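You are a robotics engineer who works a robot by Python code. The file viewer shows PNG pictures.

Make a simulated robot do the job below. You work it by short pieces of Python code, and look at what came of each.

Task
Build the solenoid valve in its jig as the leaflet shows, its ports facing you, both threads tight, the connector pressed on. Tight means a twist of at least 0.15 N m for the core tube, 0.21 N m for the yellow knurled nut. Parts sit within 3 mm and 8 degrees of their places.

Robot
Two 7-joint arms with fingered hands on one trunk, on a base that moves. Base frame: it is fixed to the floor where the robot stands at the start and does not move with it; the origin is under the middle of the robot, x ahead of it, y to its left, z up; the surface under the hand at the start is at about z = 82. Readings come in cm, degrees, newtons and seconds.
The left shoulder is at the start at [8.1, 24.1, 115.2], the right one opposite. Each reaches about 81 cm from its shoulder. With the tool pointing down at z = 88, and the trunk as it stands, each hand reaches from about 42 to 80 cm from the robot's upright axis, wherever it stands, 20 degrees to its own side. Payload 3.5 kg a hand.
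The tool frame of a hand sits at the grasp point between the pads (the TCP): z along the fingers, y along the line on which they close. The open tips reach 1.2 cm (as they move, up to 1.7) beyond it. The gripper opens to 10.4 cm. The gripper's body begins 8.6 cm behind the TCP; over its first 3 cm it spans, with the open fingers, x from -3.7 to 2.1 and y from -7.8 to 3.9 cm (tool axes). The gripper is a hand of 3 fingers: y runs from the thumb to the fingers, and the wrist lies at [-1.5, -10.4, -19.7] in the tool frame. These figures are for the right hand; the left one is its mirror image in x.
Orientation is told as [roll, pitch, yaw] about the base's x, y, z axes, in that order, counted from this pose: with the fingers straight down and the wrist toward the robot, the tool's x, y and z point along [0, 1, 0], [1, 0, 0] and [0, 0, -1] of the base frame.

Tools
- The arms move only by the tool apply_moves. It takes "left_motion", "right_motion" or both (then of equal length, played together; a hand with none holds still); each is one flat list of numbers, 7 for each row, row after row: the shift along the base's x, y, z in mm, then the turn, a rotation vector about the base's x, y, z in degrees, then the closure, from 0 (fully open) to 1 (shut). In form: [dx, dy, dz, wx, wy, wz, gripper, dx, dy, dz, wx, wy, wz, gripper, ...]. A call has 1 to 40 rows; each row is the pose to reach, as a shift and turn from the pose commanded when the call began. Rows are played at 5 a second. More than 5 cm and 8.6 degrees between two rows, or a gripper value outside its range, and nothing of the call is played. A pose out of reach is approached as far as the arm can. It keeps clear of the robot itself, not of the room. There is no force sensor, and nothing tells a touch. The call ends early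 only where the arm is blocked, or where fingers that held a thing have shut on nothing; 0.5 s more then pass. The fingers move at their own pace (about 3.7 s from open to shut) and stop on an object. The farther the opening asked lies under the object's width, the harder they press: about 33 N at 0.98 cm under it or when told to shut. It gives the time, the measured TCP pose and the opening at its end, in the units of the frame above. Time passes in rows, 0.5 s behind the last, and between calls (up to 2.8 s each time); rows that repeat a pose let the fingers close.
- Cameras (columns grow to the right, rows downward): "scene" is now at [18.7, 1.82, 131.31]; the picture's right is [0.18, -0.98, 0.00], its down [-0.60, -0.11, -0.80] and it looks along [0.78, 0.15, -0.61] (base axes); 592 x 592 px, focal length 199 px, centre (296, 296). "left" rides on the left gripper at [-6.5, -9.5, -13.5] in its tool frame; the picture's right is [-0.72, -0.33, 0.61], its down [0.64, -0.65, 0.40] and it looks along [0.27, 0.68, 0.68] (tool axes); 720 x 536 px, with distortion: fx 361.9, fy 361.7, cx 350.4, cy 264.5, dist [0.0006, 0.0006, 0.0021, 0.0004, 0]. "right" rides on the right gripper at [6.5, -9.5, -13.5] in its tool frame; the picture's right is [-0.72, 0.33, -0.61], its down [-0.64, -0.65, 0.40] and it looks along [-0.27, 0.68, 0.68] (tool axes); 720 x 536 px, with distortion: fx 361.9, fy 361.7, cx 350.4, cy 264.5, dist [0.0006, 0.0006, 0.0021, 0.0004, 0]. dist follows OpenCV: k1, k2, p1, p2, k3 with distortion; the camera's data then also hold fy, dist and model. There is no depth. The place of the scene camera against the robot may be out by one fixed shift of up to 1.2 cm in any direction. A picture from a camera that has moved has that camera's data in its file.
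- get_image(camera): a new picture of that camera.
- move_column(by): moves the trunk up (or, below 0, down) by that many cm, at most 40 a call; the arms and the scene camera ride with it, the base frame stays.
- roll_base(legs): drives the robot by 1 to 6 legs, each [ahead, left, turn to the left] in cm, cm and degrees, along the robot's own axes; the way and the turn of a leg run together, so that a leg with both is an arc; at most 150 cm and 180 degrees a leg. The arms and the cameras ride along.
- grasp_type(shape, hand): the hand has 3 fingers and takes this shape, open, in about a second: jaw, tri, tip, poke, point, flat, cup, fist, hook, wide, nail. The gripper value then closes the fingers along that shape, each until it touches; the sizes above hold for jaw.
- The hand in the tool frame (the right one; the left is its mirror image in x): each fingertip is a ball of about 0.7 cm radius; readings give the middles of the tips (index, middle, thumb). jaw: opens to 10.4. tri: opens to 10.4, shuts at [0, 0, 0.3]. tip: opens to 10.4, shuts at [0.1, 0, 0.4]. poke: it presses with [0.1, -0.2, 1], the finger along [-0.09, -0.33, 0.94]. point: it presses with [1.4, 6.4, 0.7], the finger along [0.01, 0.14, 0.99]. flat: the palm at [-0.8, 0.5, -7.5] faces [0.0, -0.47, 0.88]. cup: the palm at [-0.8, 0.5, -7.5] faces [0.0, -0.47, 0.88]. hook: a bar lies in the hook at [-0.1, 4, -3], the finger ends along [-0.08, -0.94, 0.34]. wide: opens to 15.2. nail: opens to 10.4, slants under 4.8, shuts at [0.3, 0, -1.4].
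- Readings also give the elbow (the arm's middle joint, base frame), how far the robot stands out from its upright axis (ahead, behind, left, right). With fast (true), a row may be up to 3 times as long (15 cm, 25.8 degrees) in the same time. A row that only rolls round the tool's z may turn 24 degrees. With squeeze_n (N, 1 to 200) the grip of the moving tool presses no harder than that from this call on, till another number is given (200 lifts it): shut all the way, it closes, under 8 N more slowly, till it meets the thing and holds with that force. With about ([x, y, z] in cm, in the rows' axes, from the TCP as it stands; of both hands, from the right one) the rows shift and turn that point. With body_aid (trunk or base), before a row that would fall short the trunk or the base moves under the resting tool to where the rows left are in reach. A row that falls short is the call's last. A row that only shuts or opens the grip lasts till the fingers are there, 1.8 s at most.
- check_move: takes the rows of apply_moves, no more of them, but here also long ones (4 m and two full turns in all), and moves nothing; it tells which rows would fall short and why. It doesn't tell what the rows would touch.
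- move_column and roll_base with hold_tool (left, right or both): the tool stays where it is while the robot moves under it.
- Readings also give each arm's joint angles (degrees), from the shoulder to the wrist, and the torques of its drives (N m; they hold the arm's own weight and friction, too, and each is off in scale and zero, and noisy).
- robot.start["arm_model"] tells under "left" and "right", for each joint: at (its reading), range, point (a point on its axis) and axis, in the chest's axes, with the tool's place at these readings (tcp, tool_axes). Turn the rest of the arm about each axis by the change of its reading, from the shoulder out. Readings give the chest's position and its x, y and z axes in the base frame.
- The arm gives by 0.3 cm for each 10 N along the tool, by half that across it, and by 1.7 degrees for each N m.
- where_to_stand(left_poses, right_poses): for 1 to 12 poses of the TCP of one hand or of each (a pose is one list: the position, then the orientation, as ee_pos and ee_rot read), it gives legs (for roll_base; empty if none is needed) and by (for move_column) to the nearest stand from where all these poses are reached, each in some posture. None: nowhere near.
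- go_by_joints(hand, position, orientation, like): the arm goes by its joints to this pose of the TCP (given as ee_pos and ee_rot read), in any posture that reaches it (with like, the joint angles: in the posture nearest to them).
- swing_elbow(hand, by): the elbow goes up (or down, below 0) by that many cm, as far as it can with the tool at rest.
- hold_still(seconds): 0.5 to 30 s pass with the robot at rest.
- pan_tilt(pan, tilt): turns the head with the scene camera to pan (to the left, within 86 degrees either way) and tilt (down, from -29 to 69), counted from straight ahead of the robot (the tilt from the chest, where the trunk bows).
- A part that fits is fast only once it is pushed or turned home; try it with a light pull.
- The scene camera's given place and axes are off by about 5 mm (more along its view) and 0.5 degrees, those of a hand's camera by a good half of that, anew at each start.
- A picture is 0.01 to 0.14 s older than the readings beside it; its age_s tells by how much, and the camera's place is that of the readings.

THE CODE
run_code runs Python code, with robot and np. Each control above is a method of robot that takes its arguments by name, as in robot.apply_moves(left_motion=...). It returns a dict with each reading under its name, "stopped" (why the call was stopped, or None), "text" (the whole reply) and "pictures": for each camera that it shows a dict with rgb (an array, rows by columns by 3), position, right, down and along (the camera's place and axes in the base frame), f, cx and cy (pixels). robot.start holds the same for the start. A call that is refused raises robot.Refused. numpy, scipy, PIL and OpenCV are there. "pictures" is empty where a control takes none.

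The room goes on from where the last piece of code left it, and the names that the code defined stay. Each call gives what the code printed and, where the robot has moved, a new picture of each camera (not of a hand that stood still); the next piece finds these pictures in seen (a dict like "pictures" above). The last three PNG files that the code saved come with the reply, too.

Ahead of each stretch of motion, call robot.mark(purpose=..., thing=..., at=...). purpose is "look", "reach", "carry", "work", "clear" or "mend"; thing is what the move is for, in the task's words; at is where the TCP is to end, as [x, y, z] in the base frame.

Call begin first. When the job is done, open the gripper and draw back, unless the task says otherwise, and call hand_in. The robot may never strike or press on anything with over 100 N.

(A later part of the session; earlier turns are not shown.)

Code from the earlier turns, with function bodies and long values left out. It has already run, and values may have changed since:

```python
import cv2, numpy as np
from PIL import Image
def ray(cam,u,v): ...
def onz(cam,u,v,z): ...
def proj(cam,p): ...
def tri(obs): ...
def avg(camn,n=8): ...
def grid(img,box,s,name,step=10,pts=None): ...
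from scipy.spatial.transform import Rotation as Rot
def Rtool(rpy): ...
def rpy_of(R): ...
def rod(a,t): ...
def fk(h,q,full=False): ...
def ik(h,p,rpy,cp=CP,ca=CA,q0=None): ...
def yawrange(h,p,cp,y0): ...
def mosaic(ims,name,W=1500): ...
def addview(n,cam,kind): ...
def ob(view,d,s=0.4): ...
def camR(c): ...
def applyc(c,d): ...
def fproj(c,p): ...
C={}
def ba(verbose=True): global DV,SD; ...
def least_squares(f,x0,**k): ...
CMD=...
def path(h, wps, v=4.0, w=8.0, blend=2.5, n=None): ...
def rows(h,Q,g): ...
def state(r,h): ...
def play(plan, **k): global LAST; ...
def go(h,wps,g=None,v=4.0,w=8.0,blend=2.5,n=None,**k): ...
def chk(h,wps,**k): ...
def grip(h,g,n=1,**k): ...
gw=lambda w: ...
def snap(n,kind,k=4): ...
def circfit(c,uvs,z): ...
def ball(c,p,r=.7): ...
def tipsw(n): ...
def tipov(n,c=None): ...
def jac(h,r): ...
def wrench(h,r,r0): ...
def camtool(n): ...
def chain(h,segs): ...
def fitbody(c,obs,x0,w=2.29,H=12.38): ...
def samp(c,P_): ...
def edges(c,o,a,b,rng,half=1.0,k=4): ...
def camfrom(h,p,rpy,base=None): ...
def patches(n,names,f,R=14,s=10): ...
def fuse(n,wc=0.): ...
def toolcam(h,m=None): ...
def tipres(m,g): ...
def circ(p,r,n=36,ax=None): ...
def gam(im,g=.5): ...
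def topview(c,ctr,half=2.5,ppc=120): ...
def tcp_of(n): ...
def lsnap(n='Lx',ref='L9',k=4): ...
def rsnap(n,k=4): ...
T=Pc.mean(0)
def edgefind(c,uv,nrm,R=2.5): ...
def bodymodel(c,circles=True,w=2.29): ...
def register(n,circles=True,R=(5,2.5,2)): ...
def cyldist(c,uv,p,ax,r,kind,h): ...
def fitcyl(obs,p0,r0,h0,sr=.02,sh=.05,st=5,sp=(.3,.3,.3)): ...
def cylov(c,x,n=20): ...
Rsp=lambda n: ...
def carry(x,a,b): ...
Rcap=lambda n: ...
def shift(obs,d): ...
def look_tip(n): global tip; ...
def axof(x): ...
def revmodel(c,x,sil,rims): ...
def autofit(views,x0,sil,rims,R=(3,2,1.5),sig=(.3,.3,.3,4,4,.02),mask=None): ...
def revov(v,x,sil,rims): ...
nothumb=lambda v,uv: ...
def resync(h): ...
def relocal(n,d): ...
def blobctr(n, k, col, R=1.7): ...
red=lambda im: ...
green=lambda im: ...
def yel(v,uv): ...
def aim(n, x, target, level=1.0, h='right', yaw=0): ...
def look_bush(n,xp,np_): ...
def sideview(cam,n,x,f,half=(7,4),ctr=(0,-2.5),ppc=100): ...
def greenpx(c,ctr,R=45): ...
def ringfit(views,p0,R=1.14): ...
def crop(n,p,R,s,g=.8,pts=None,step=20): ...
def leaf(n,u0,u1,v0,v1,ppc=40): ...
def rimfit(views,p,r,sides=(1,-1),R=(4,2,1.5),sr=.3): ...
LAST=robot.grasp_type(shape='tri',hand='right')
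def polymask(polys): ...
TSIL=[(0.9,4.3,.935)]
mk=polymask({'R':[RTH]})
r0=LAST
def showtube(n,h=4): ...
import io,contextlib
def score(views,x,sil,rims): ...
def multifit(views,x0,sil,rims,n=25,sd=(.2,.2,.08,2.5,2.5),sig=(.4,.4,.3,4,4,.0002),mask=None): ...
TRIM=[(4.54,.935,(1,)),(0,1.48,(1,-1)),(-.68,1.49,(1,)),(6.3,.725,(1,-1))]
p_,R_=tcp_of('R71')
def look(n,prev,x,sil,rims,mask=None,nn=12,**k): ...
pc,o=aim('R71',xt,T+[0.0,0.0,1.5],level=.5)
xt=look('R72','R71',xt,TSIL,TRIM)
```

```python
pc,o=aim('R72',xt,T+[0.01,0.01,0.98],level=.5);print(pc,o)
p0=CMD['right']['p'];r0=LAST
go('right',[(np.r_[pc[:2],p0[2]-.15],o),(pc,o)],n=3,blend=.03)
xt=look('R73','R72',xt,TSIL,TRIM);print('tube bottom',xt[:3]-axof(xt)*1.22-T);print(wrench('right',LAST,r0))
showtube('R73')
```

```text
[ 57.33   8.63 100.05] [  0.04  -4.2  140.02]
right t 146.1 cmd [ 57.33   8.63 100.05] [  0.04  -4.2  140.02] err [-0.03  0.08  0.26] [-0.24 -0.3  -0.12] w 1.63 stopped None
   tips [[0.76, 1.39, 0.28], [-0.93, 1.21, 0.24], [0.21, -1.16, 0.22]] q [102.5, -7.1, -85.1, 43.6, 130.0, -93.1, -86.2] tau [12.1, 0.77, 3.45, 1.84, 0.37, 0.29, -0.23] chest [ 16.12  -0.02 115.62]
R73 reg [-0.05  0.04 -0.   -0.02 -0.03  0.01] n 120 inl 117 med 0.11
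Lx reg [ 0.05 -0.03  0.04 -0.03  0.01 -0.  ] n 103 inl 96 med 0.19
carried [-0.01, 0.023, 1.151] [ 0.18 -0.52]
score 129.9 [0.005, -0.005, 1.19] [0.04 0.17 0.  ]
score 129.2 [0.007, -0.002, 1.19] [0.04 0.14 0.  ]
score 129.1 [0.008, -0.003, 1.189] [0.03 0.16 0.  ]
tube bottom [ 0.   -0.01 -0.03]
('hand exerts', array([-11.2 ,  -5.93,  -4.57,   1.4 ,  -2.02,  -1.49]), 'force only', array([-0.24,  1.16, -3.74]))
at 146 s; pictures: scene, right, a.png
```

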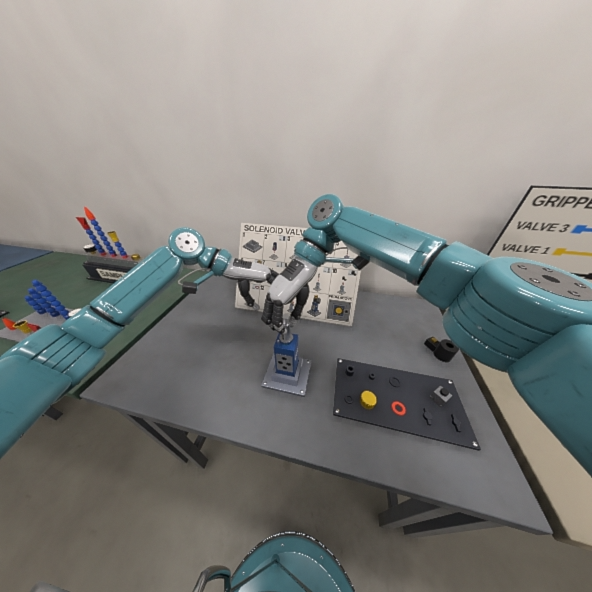

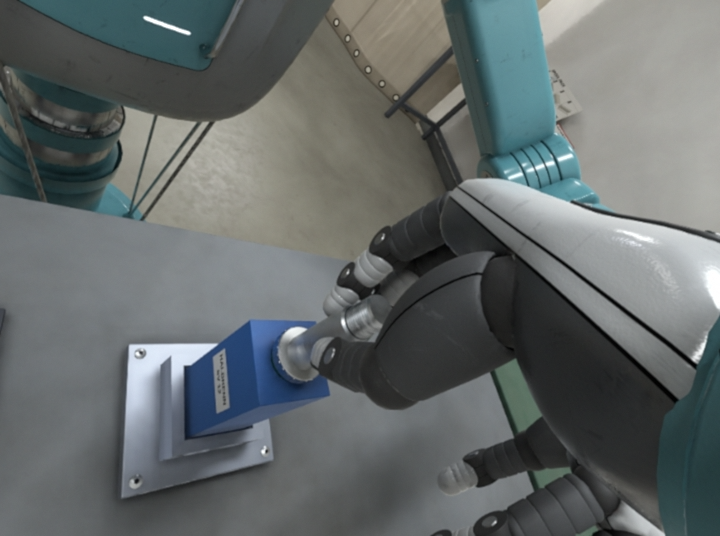

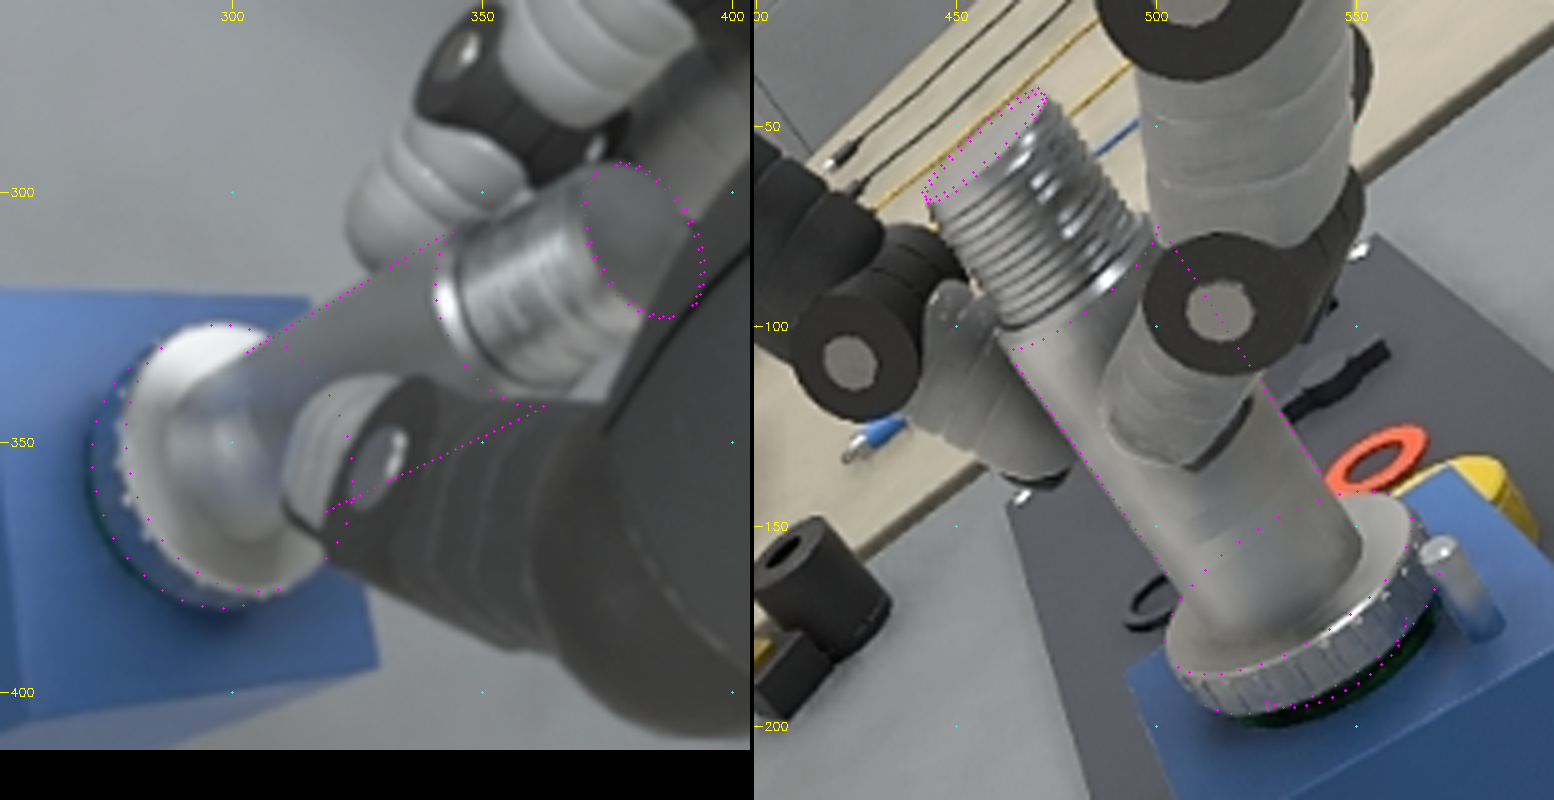

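```python
p_,R_=tcp_of('R73');print('vision-cmd',p_-CMD['right']['p'])
def turnQ(h,axis,ang,dz=0,w=8.0,axis1=None):
    c=CMD[h];Q=path(h,[(c['p'],c['rpy']+[0,0,ang])],w=w);s=(Q[:,5]-c['rpy'][2])/ang
    a0=np.r_[axis[:2],0];a1=a0 if axis1 is None else np.r_[axis1[:2],0]
    for q,s_ in zip(Q,s): q[:3]=a0+(a1-a0)*s_+Rot.from_rotvec([0,0,np.radians(ang*s_)]).apply(c['p']-a0)+[0,0,dz*s_]
    return Q
AX0=T-(p_-CMD['right']['p']);AX1=T+[0.07,-0.02,0]
Q=turnQ('right',AX0,-100,-0.06,axis1=(AX0+2*AX1)/3)
robot.mark(purpose='work',thing='core tube',at=Q[-1,:3].tolist())
play({'right':(Q,None)})
xt=look('R74',None,np.r_[T+[0,0,1.13],0,0,0],TSIL,TRIM,sd=(.05,.05,.08,1,1));p_,R_=tcp_of('R74');print('vision-cmd',p_-CMD['right']['p'])
showtube('R74')
```

```text
vision-cmd [-0.03  0.03  0.19]
right t 149.4 cmd [56.95  8.64 99.99] [ 0.04 -4.2  40.02] err [-0.11  0.03  0.08] [-0.04 -0.3   0.28] w 1.77 stopped None
   tips [[0.87, 1.43, 0.38], [-0.97, 1.25, 0.18], [0.05, -1.15, 0.24]] q [130.3, 8.4, -113.6, 107.2, 71.6, -43.5, 73.4] tau [10.72, 2.43, 3.58, -1.67, -0.63, -0.2, -0.26] chest [ 16.11  -0.01 115.56]
R74 reg [ 0.05 -0.17  0.09 -0.37  0.    0.04] n 122 inl 111 med 0.13
Lx reg [ 0.08 -0.07  0.06 -0.02  0.01  0.03] n 104 inl 98 med 0.20
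carried [0.0, 0.0, 1.13] [0. 0.]
score 121.3 [-0.012, 0.035, 1.159] [ 0.15 -0.01  0.  ]
score 120.8 [-0.012, 0.035, 1.159] [0.13 0.   0.  ]
score 120.3 [-0.011, 0.035, 1.159] [0.13 0.   0.  ]
vision-cmd [-0.04  0.05  0.17]
at 149 s; pictures: scene, right, a.png
```

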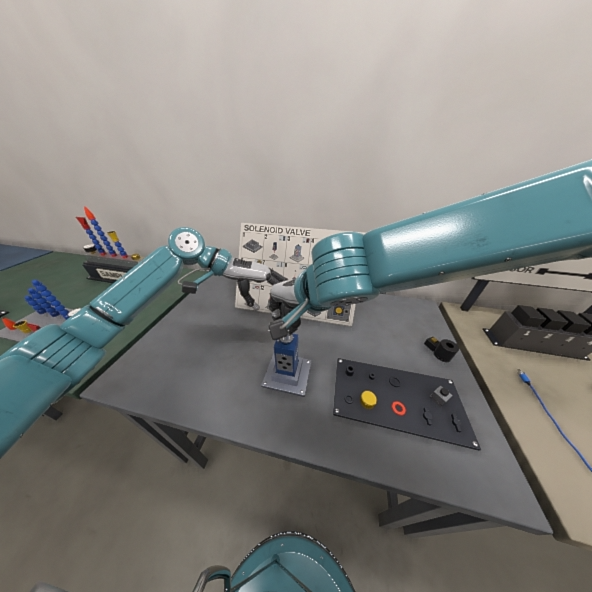

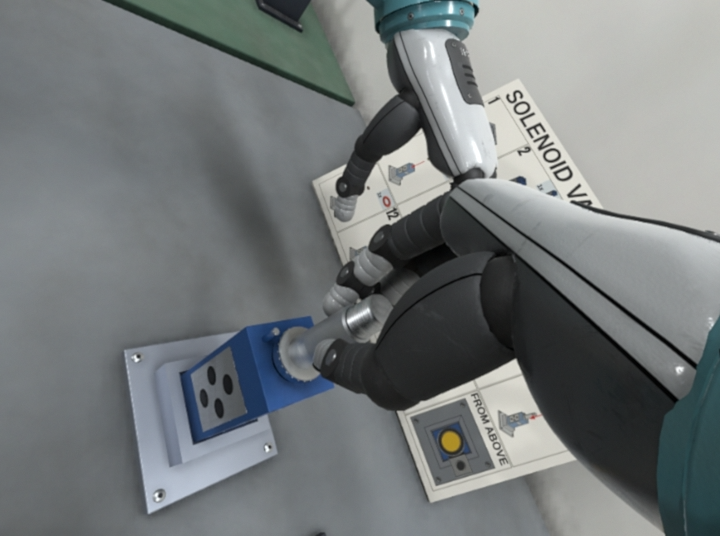

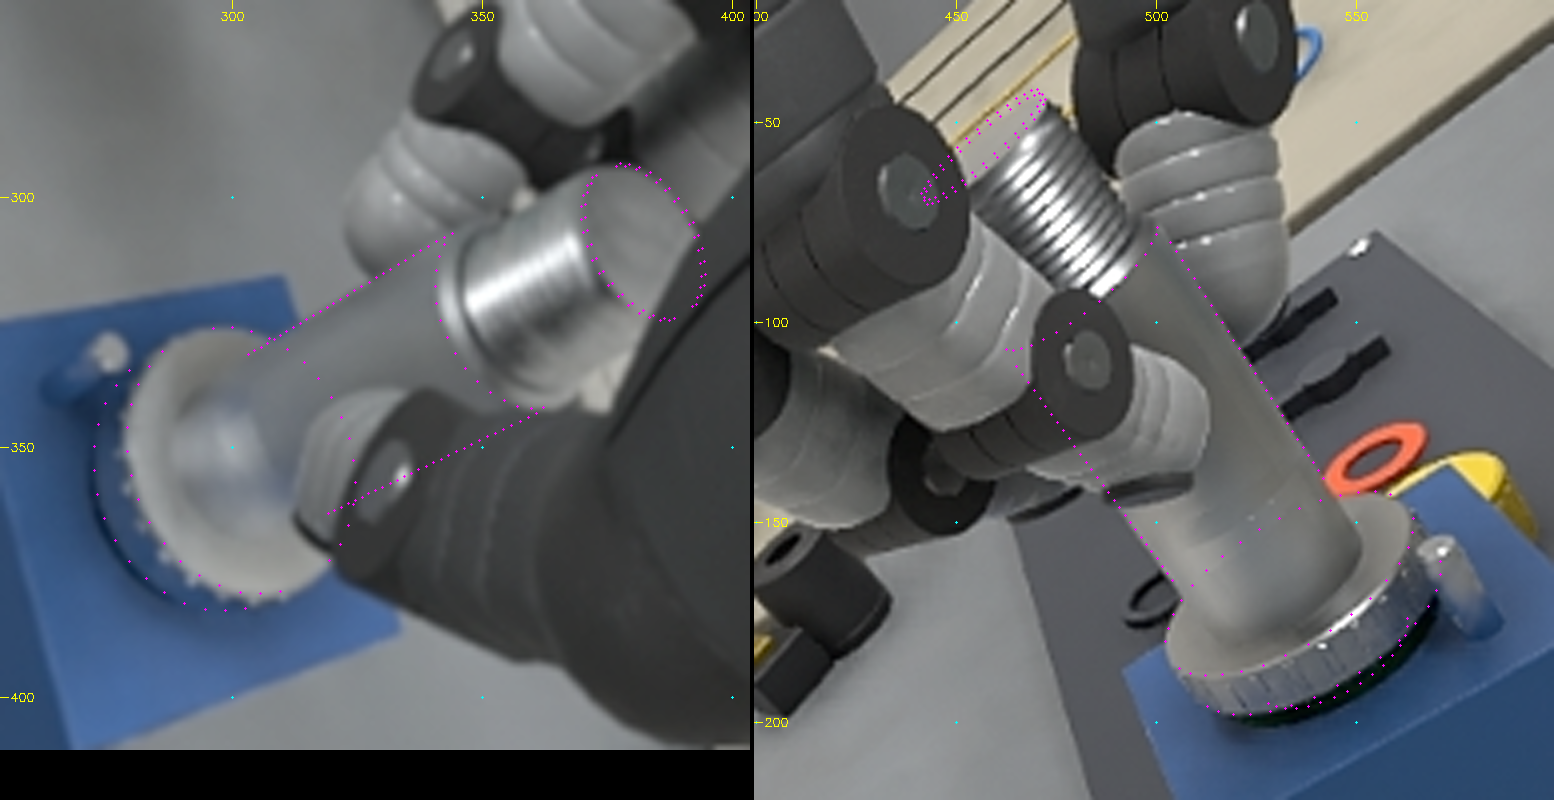

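```python
def chkQ(h,Q):
    r=robot.check_move(**{h+'_motion':rows(h,Q,None)[0]});t=r['text'];print(t.split('\n')[0]);return 'every row is in reach' in t
Q=turnQ('right',T+[0.04,-0.04,0],-90,-0.04)
if chkQ('right',Q):
    play({'right':(Q,None)})
    xt=look('R75',None,np.r_[T+[0,0,1.11],0,0,0],TSIL,TRIM,sd=(.05,.05,.08,1,1));p_,R_=tcp_of('R75');print('vision-cmd',p_-CMD['right']['p'])
    showtube('R75')
```

```text
every row is in reach
right t 152.4 cmd [56.99  8.99 99.95] [  0.04  -4.2  -49.98] err [-0.    0.08  0.23] [-0.24 -0.2  -0.12] w 1.78 stopped None
   tips [[0.8, 1.41, 0.32], [-0.76, 1.32, 0.26], [0.07, -1.25, 0.1]] q [112.9, -21.3, -96.3, 68.4, 76.7, -114.7, 133.2] tau [9.63, 2.59, 3.45, 0.0, -0.31, -0.54, -0.15] chest [ 15.96   0.05 115.56]
R75 reg [-0.41  0.09  0.1   0.01  1.18  0.64] n 117 inl 92 med 0.23
Lx reg [ 0.02  0.01 -0.02 -0.02  0.02 -0.04] n 104 inl 85 med 0.21
carried [0.0, 0.0, 1.11] [0. 0.]
score 117.4 [0.014, 0.072, 1.148] [0.02 1.03 0.  ]
score 117.3 [0.013, 0.075, 1.147] [0.08 0.93 0.  ]
score 117.0 [0.013, 0.077, 1.149] [0.06 0.97 0.  ]
vision-cmd [-0.08  0.03 -0.  ]
at 152 s; pictures: scene, right, a.png
```

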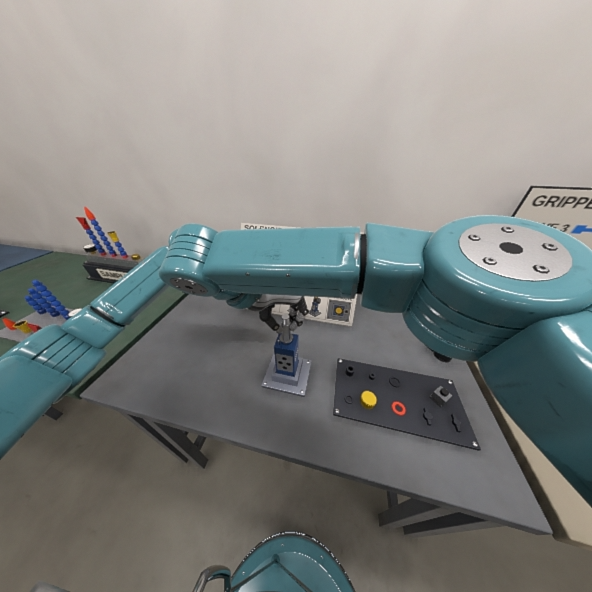

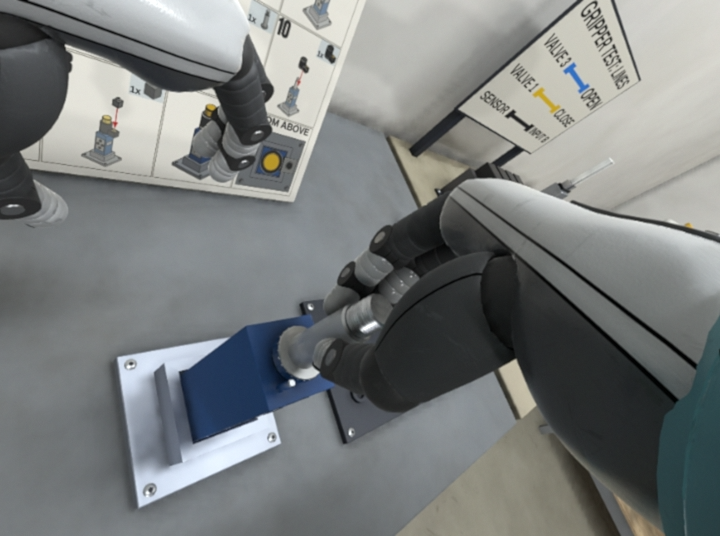

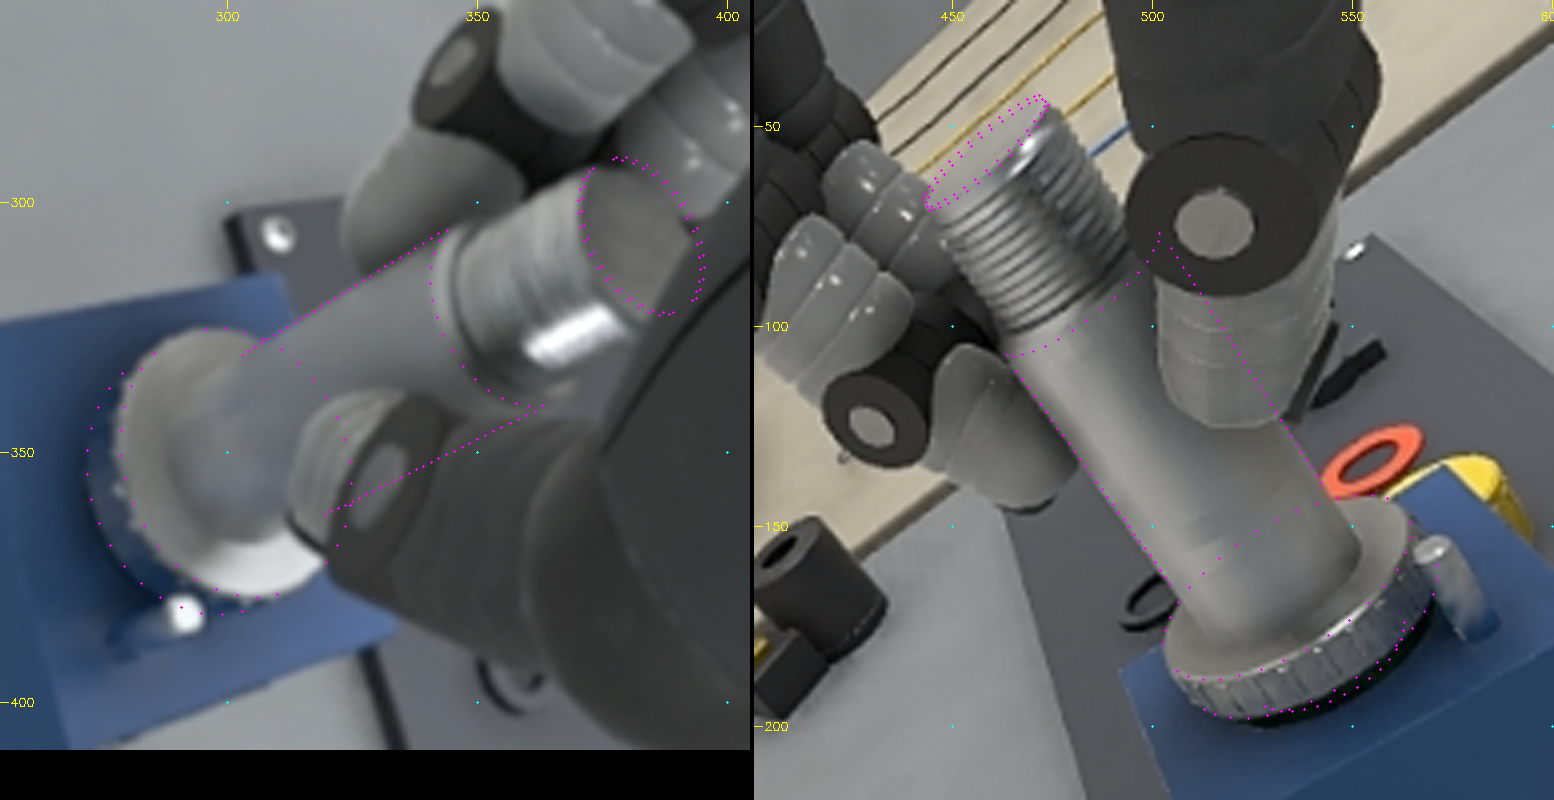

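```python
fuse('R75')
patches('R75',['jigFL','jigNL','jigNR','jpFL','jpNL','jpNR','trayFL','trayNL','sBR','tcFL','joNL','jiNL'],'a.png')
c=C['R75'];cl=C['Lx']
mosaic([grid(gam(c['rgb'],.6),(170,300,350,450),4,None,50,fproj(c,bodymodel(c,False)[0])),grid(cl['rgb'],(480,120,720,400),3,None,50,fproj(cl,bodymodel(cl,False)[0]))],'b.png')
Image.fromarray(cl['rgb']).save('c.png')
```

```text
at 152 s; pictures: a.png, b.png, c.png
```

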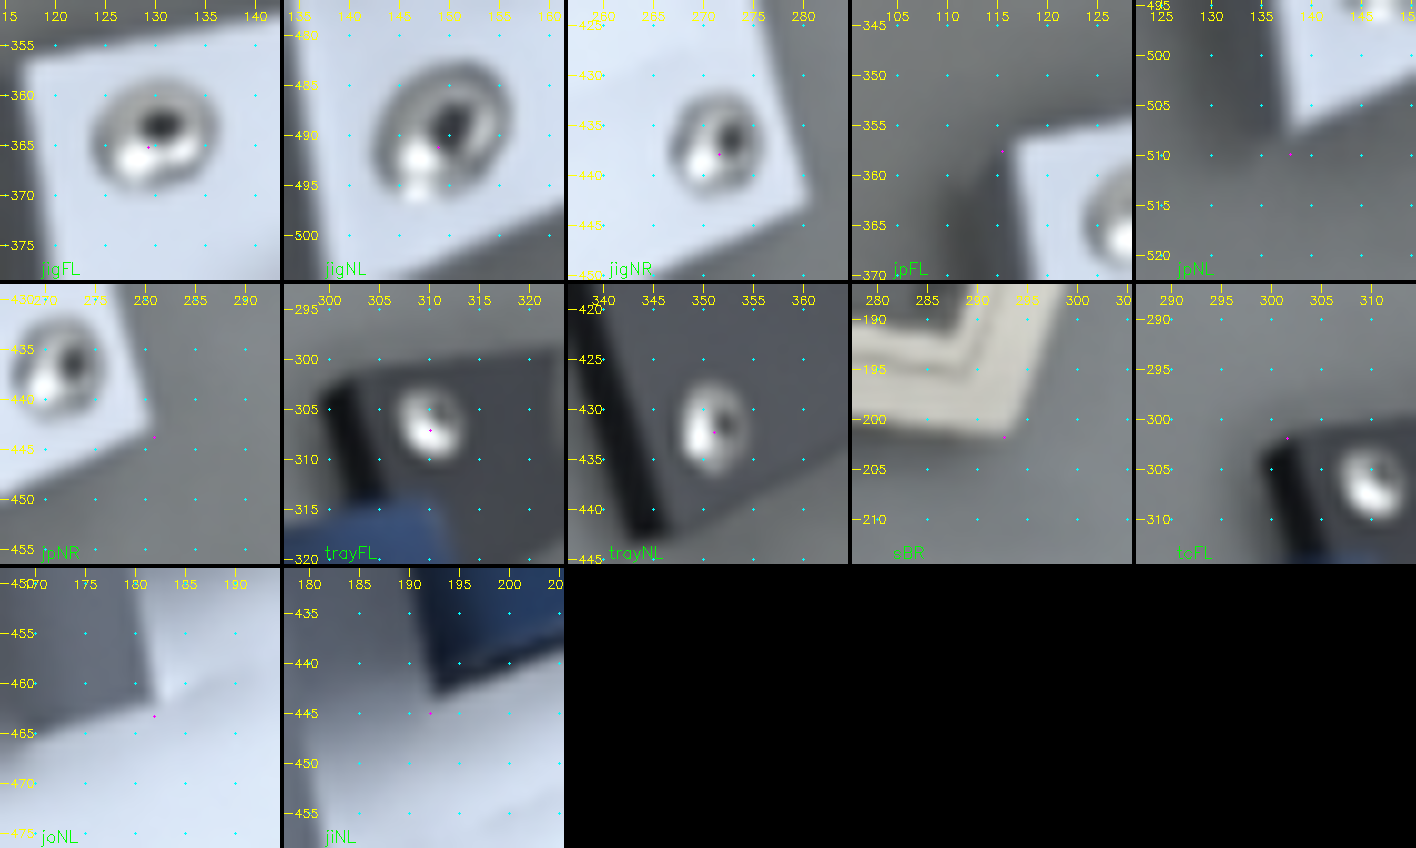

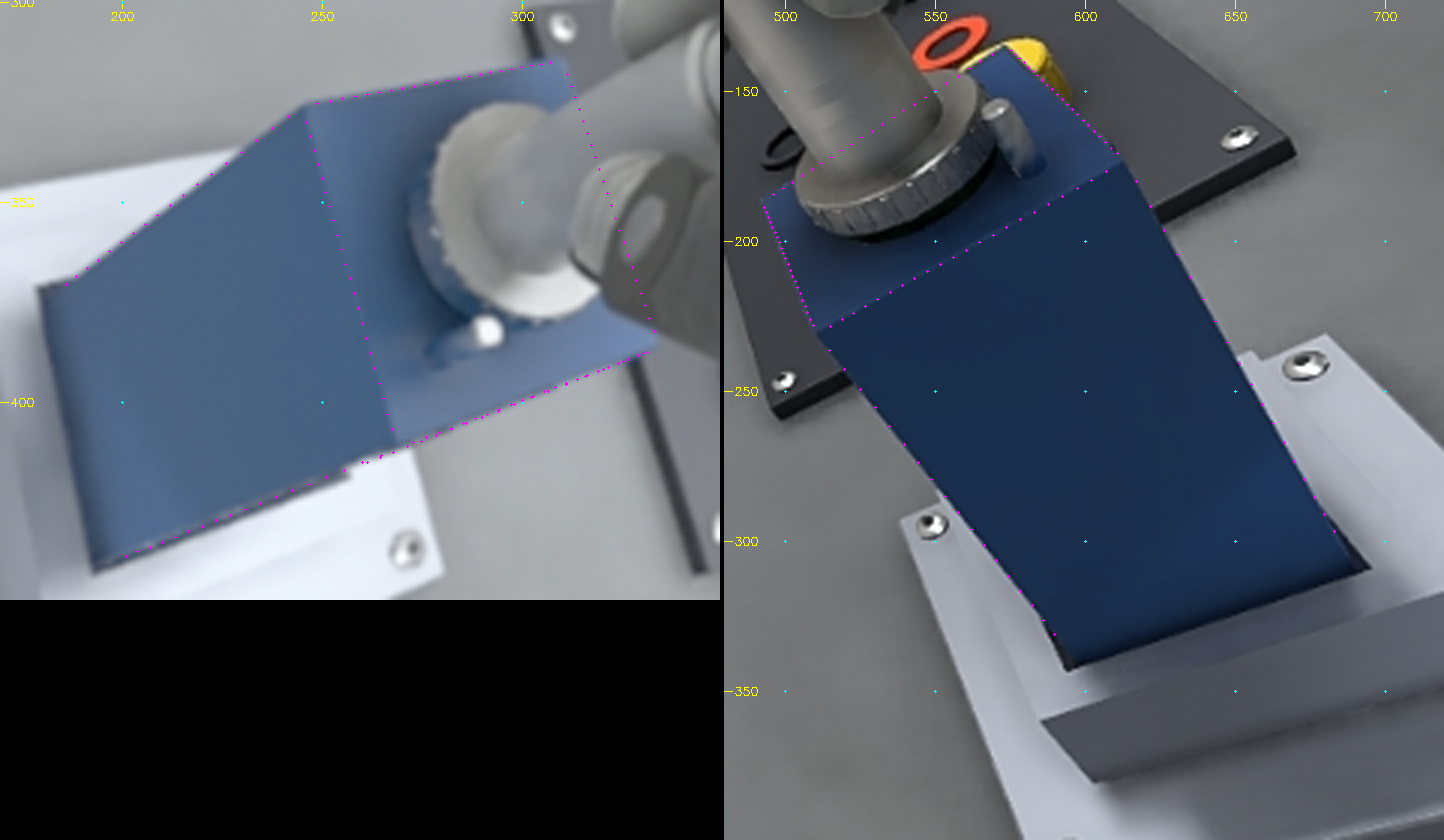

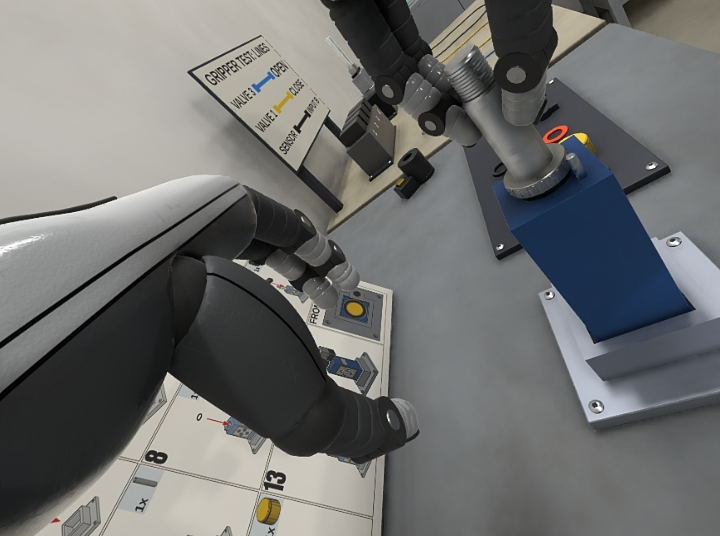

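```python
HIST=[]
def tubeh(h0,tag=''):
    lsnap()
    with contextlib.redirect_stdout(io.StringIO()):
        register('Lx',circles=False,R=(4,2,1.5))
        x=multifit(['Lx'],np.r_[T+[0,0,h0],0,0,0],[],TRIM,n=6,sd=(0,0,.08,0,0),sig=(.0003,.0003,.3,.003,.003,.0002))
    HIST.append((tag,x[2]-T[2],C['Lx']));print(tag,'flange top %.3f'%(x[2]-T[2]),np.round(x[:2]-T[:2],3));return x[2]-T[2]
hh=tubeh(1.1,'190')
def rollQ(h,p,y1,w=20.):
    # level and centre in the first rows, then pure rolls
    c=CMD[h];y0=c['rpy'][2];sg=np.sign(y1-y0);Q=[];ys=[y0+sg*5,y0+sg*12.5]
    for s,y in zip((.6,1.),ys): Q.append(np.r_[c['p']+(p-c['p'])*s,c['rpy'][:2]*(1-s),y])
    rem=abs(y1-ys[-1]);n=3
    while True:
        pr=np.ones(n);pr[0]=.7;pr[-1]=.3;pr[-2]=.7
        if rem/pr.sum()*pr.max()<=w: break
        n+=1
    for y in ys[-1]+sg*rem*np.cumsum(pr)/pr.sum(): Q.append(np.r_[p,0,0,y])
    return np.array(Q)
PAX=np.r_[T[:2]+[0.05,-0.04],99.75]
robot.mark(purpose='work',thing='core tube',at=PAX.tolist())
Q=np.vstack([np.r_[CMD['right']['p'],CMD['right']['rpy']],rollQ('right',PAX,145)])
if chkQ('right',Q):
    play({'right':(Q,gw(3.4))})
    hh=tubeh(hh,'190 free')
    c=rsnap('R76');register('R76',circles=False,R=(3,2,1.5));p_,R_=tcp_of('R76');print('TCP-T',p_-T)
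    xt=np.r_[T+[0,0,hh],0,0,0];showtube('R76')
```

```text
190 flange top 1.116 [0. 0.]
right hand would fall short: row 13, 14 (row 13: joint 2, 6 at its end (1 is at the shoulder); short by 0.2 cm and 161.0 degrees; another posture of the arm reaches the last pose; with body_aid the robot looks for a place from which the rows are in reach)
at 152 s; pictures: scene
```

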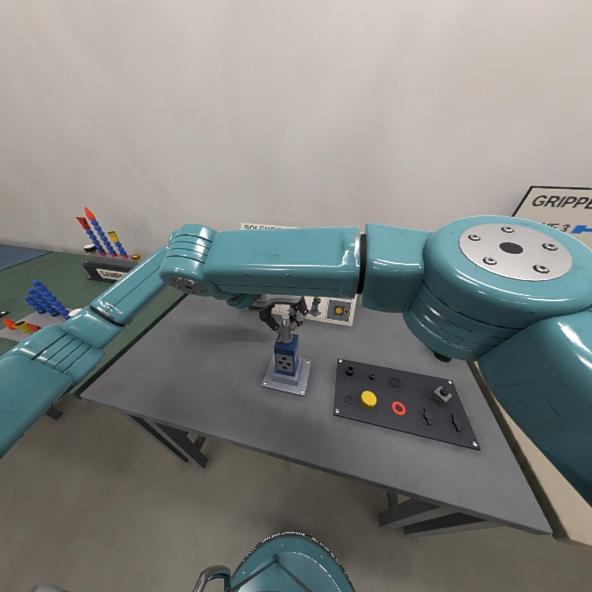

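```python
def rows(h,Q,g):
    c=CMD[h];R0_=Rtool(c['rpy']);out=[];prev=np.zeros(3)
    G=np.broadcast_to(c['g'] if g is None else g,(len(Q),))
    for q,gg in zip(Q,G):
        if np.allclose(q[3:5],c['rpy'][:2]): rv=np.array([0,0,q[5]-c['rpy'][2]])
        else:
            rv=Rot.from_matrix(Rtool(q[3:])@R0_.T).as_rotvec(degrees=True);a=np.linalg.norm(rv)
            if a>1e-6 and np.linalg.norm(rv*(1-360/a)-prev)<np.linalg.norm(rv-prev): rv=rv*(1-360/a)
        prev=rv;out+=list((q[:3]-c['p'])*10)+list(rv)+[gg]
    return [float(a) for a in out],float(G[-1])
if chkQ('right',Q):
    play({'right':(Q,gw(3.4))})
    hh=tubeh(hh,'190 free')
    c=rsnap('R76');register('R76',circles=False,R=(3,2,1.5));p_,R_=tcp_of('R76');print('TCP-T',p_-T)
    xt=np.r_[T+[0,0,hh],0,0,0];showtube('R76')
```

```text
every row is in reach
right t 156.5 cmd [57.15  8.8  99.75] [  0.   0. 145.] err [-0.04  0.14  0.1 ] [-0.3  0.   0.2] w 3.37 stopped None
   tips [[0.79, 2.39, 0.46], [-0.8, 2.38, 0.47], [0.01, -2.54, 0.27]] q [103.0, -10.0, -85.2, 42.1, 126.1, -95.7, -89.4] tau [12.9, 1.22, 3.61, 1.63, 0.43, 0.17, -0.16] chest [ 15.95   0.02 115.59]
190 free flange top 1.114 [0. 0.]
R76 reg [ 0.1  -0.08  0.05 -0.11 -0.53  0.01] n 106 inl 106 med 0.12
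TCP-T [-0.02  0.07  4.27]
at 156 s; pictures: scene, right, a.png
```

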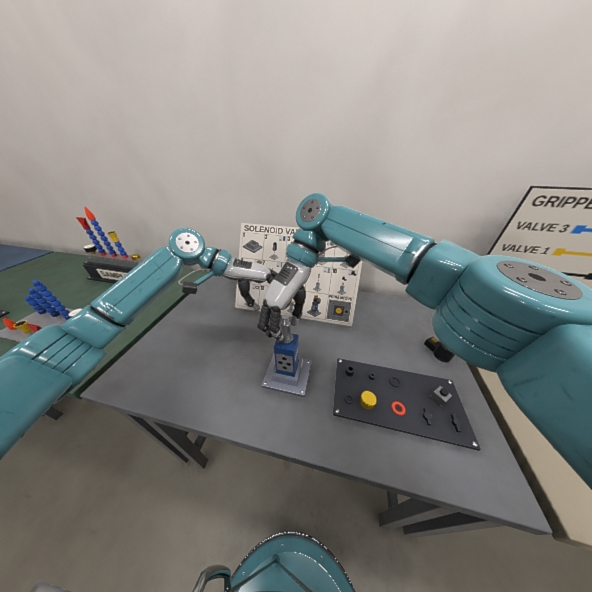

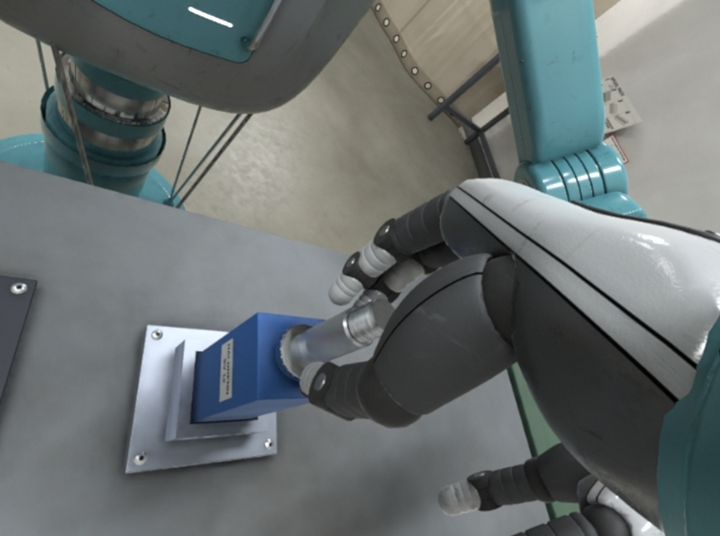

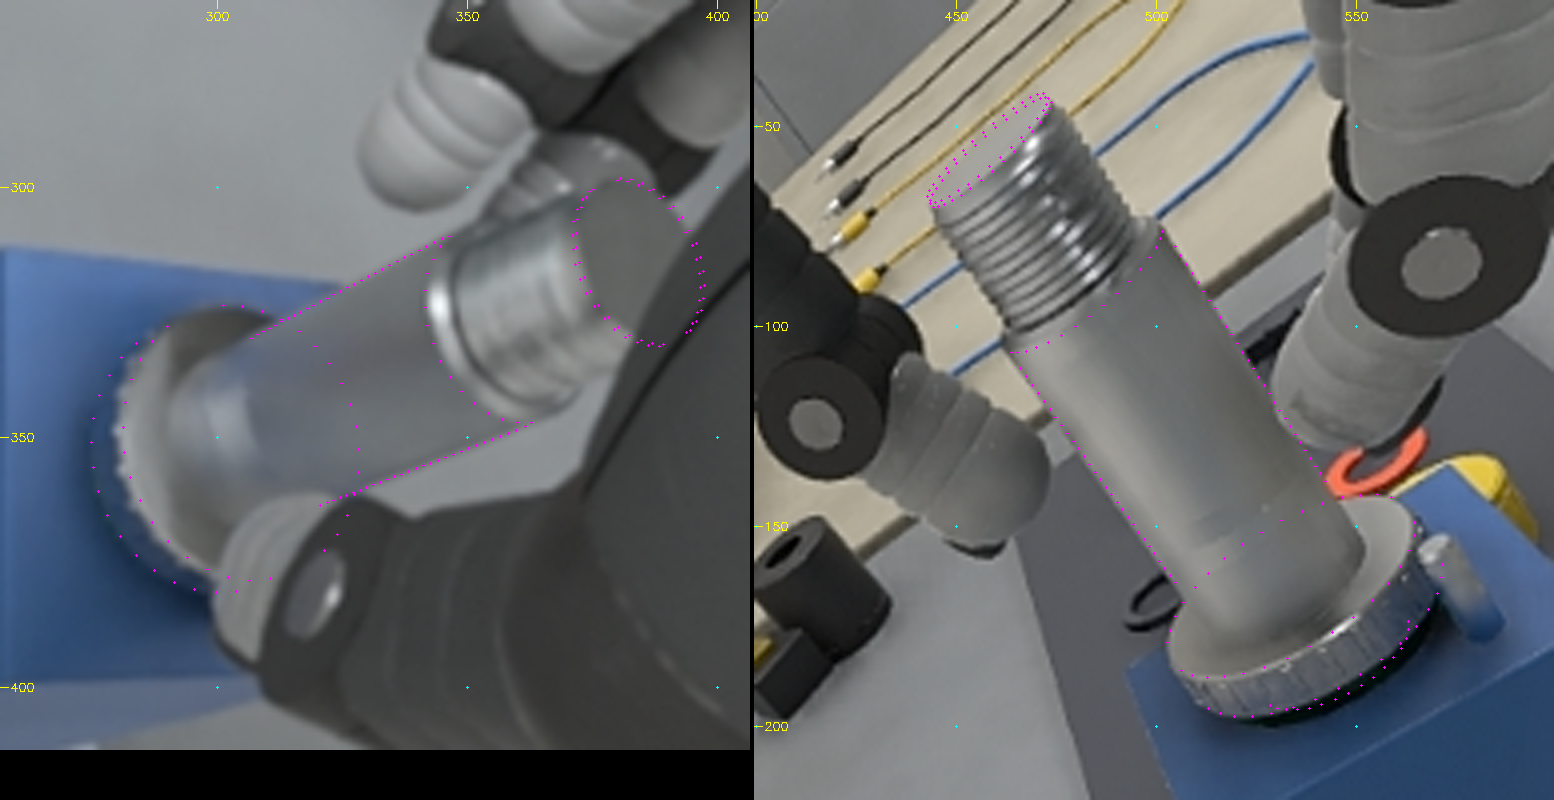

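```python
AXC=T+[0.05,-0.05,0];GOFF=np.array([0.0,0.2,0])
def gpose(yaw,z,off=None): return np.r_[(AXC-Rtool([0,0,yaw])@(GOFF if off is None else off))[:2],z,0,0,yaw]
def arc(y0,y1,z0,z1,w,off=None):
    n=3
    while True:
        pr=np.ones(n);pr[0]=pr[-1]=.35;pr[1]=pr[-2]=.72
        if abs(y1-y0)/pr.sum()*pr.max()<=w: break
        n+=1
    s=np.cumsum(pr)/pr.sum();return np.array([gpose(y0+(y1-y0)*a,z0+(z1-z0)*a,off) for a in s])
z=99.75
Q=np.vstack([gpose(145,z),gpose(145,z),arc(145,-45,z,z-.1,15)]);G=np.r_[gw(2.9),np.ones(len(Q)-1)]
if chkQ('right',Q):
    try:
        play({'right':(Q,G)},squeeze_n=16)
        hh=tubeh(hh-.08,'380')
        c=rsnap('R77');xt=np.r_[T+[0,0,hh],0,0,0];showtube('R77')
    except robot.Refused as e: print(e)
```

```text
every row is in reach
right t 161.6 cmd [57.01  8.93 99.65] [  0.   0. -45.] err [-0.04  0.03  0.01] [ 0.2 -0.1 -0.2] w 1.13 stopped None
   tips [[0.86, 1.38, 0.39], [-0.95, 1.27, 0.38], [0.03, -1.27, 0.33]] q [114.5, -17.4, -97.1, 73.5, 79.5, -108.7, 131.2] tau [11.43, 3.46, 4.02, -0.71, -1.06, -0.7, -0.07] chest [ 16.08   0.1  115.52]
380 flange top 1.043 [0. 0.]
at 162 s; pictures: scene, right, a.png
```

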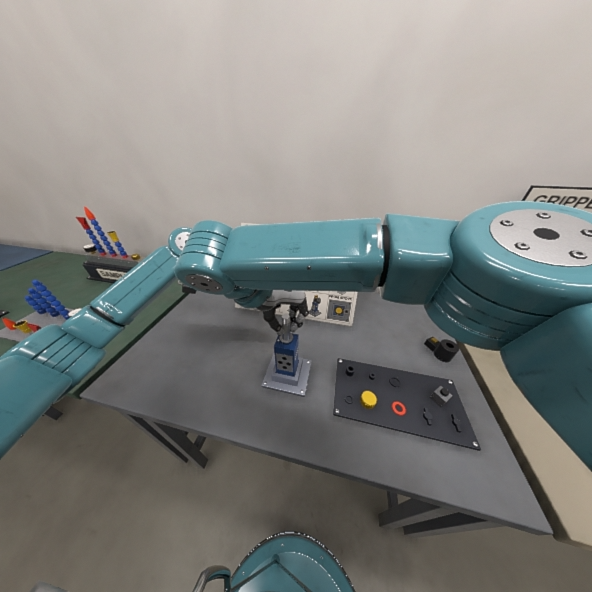

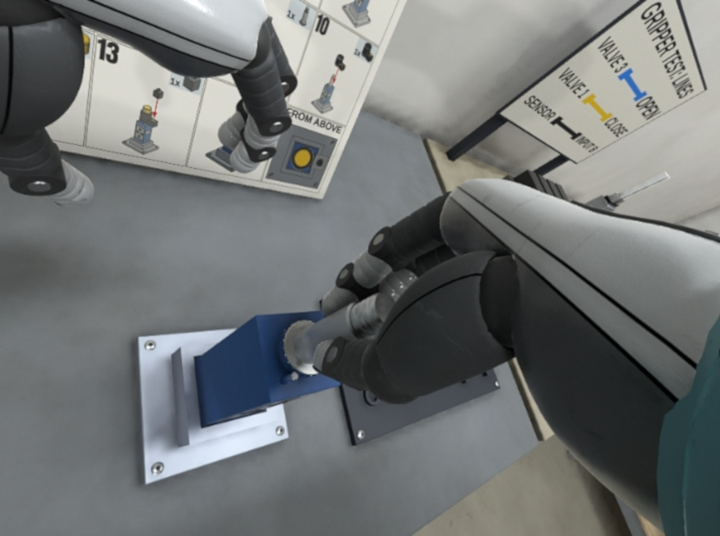

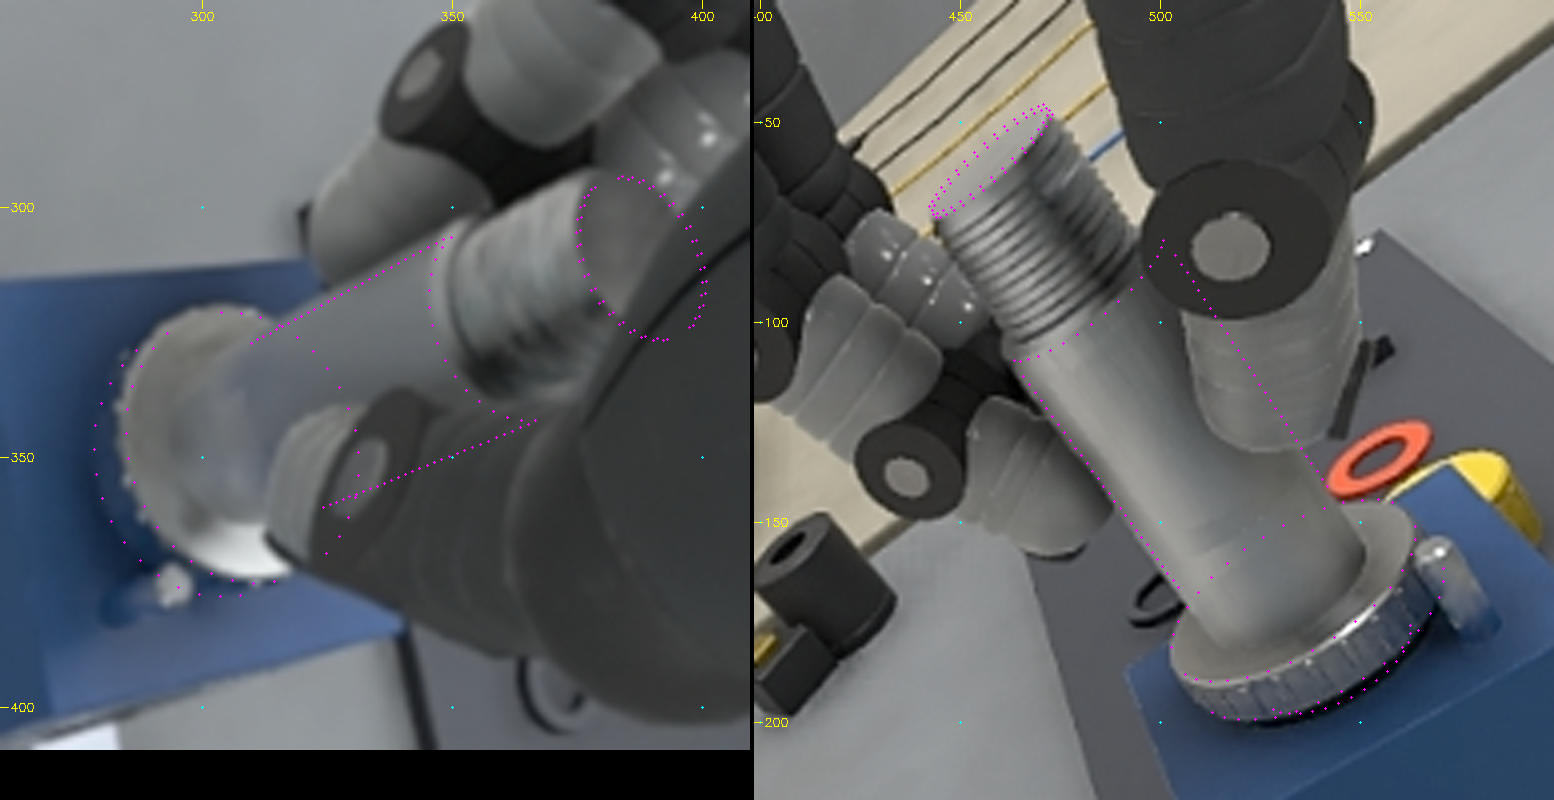

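```python
def stroke(z,y0=145,y1=-45,dz=-.15,w=15,wo=3.2,**k):
    c=CMD['right'];cur=np.r_[c['p'],c['rpy']]
    B=arc(c['rpy'][2],y0,c['p'][2],z,22)
    F=arc(y0,y1,z,z+dz,w)
    Q=np.vstack([cur,B,gpose(y0,z),F]);G=np.r_[np.full(len(B)+1,gw(wo)),np.ones(len(F)+1)]
    if len(Q)<=40: return play({'right':(Q,G)},**k)
    play({'right':(Q[:len(B)+1],G[:len(B)+1])});return play({'right':(Q[len(B)+1:],G[len(B)+1:])},**k)
tot=380
while True:
    stroke(99.7);tot+=190;h1=tubeh(hh-.075,str(tot));adv=hh-h1;hh=h1
    if hh<0.79 or adv<0.045 or tot>1200: break
c=rsnap('R78');xt=np.r_[T+[0,0,hh],0,0,0];showtube('R78')
mosaic([grid(gam(c_['rgb'],.7),(490,130,600,215),5,None,50) for t_,h_,c_ in HIST[1:]],'b.png',W=1700)
```

```text
right t 170.1 cmd [57.01  8.93 99.55] [  0.   0. -45.] err [-0.03 -0.08  0.04] [-0.2 -0.1 -0.1] w 1.13 stopped None
   tips [[0.89, 1.34, 0.47], [-0.88, 1.12, 0.44], [0.11, -1.31, 0.22]] q [113.2, -17.2, -95.9, 73.4, 77.9, -110.0, 130.6] tau [11.0, 2.64, 4.78, 0.62, -0.35, -0.19, -0.14] chest [ 16.08   0.1  115.57]
570 flange top 0.965 [0. 0.]
right t 178.7 cmd [57.01  8.93 99.55] [  0.   0. -45.] err [-0.01  0.09  0.14] [-0.1  0.1  0. ] w 1.11 stopped None
   tips [[0.8, 1.35, 0.32], [-0.94, 1.29, 0.38], [0.05, -1.26, 0.25]] q [114.4, -17.3, -97.0, 73.5, 79.3, -108.8, 130.9] tau [10.49, 2.96, 3.93, 0.03, -0.49, -1.02, -0.2] chest [ 16.09   0.14 115.54]
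760 flange top 0.879 [0. 0.]
right t 187.3 cmd [57.01  8.93 99.55] [  0.   0. -45.] err [0.03 0.11 0.1 ] [ 0.  -0.1 -0.1] w 1.23 stopped None
   tips [[0.97, 1.15, 0.42], [-0.8, 1.33, 0.46], [-0.04, -1.25, 0.21]] q [113.1, -17.3, -95.8, 73.3, 77.6, -110.0, 130.6] tau [11.16, 2.78, 4.4, 0.22, -0.4, -0.56, -0.23] chest [ 16.09   0.11 115.55]
950 flange top 0.810 [0. 0.]
right t 195.8 cmd [57.01  8.93 99.55] [  0.   0. -45.] err [0.04 0.04 0.12] [ 0.  -0.4 -0.1] w 1.13 stopped None
   tips [[0.98, 1.01, 0.31], [-0.93, 1.27, 0.43], [-0.2, -1.17, 0.2]] q [114.5, -17.4, -97.4, 73.6, 79.4, -108.7, 131.2] tau [10.04, 2.4, 3.27, 0.49, 0.06, -1.07, -0.23] chest [ 16.09   0.13 115.57]
1140 flange top 0.726 [0. 0.]
at 196 s; pictures: scene, a.png, b.png
```

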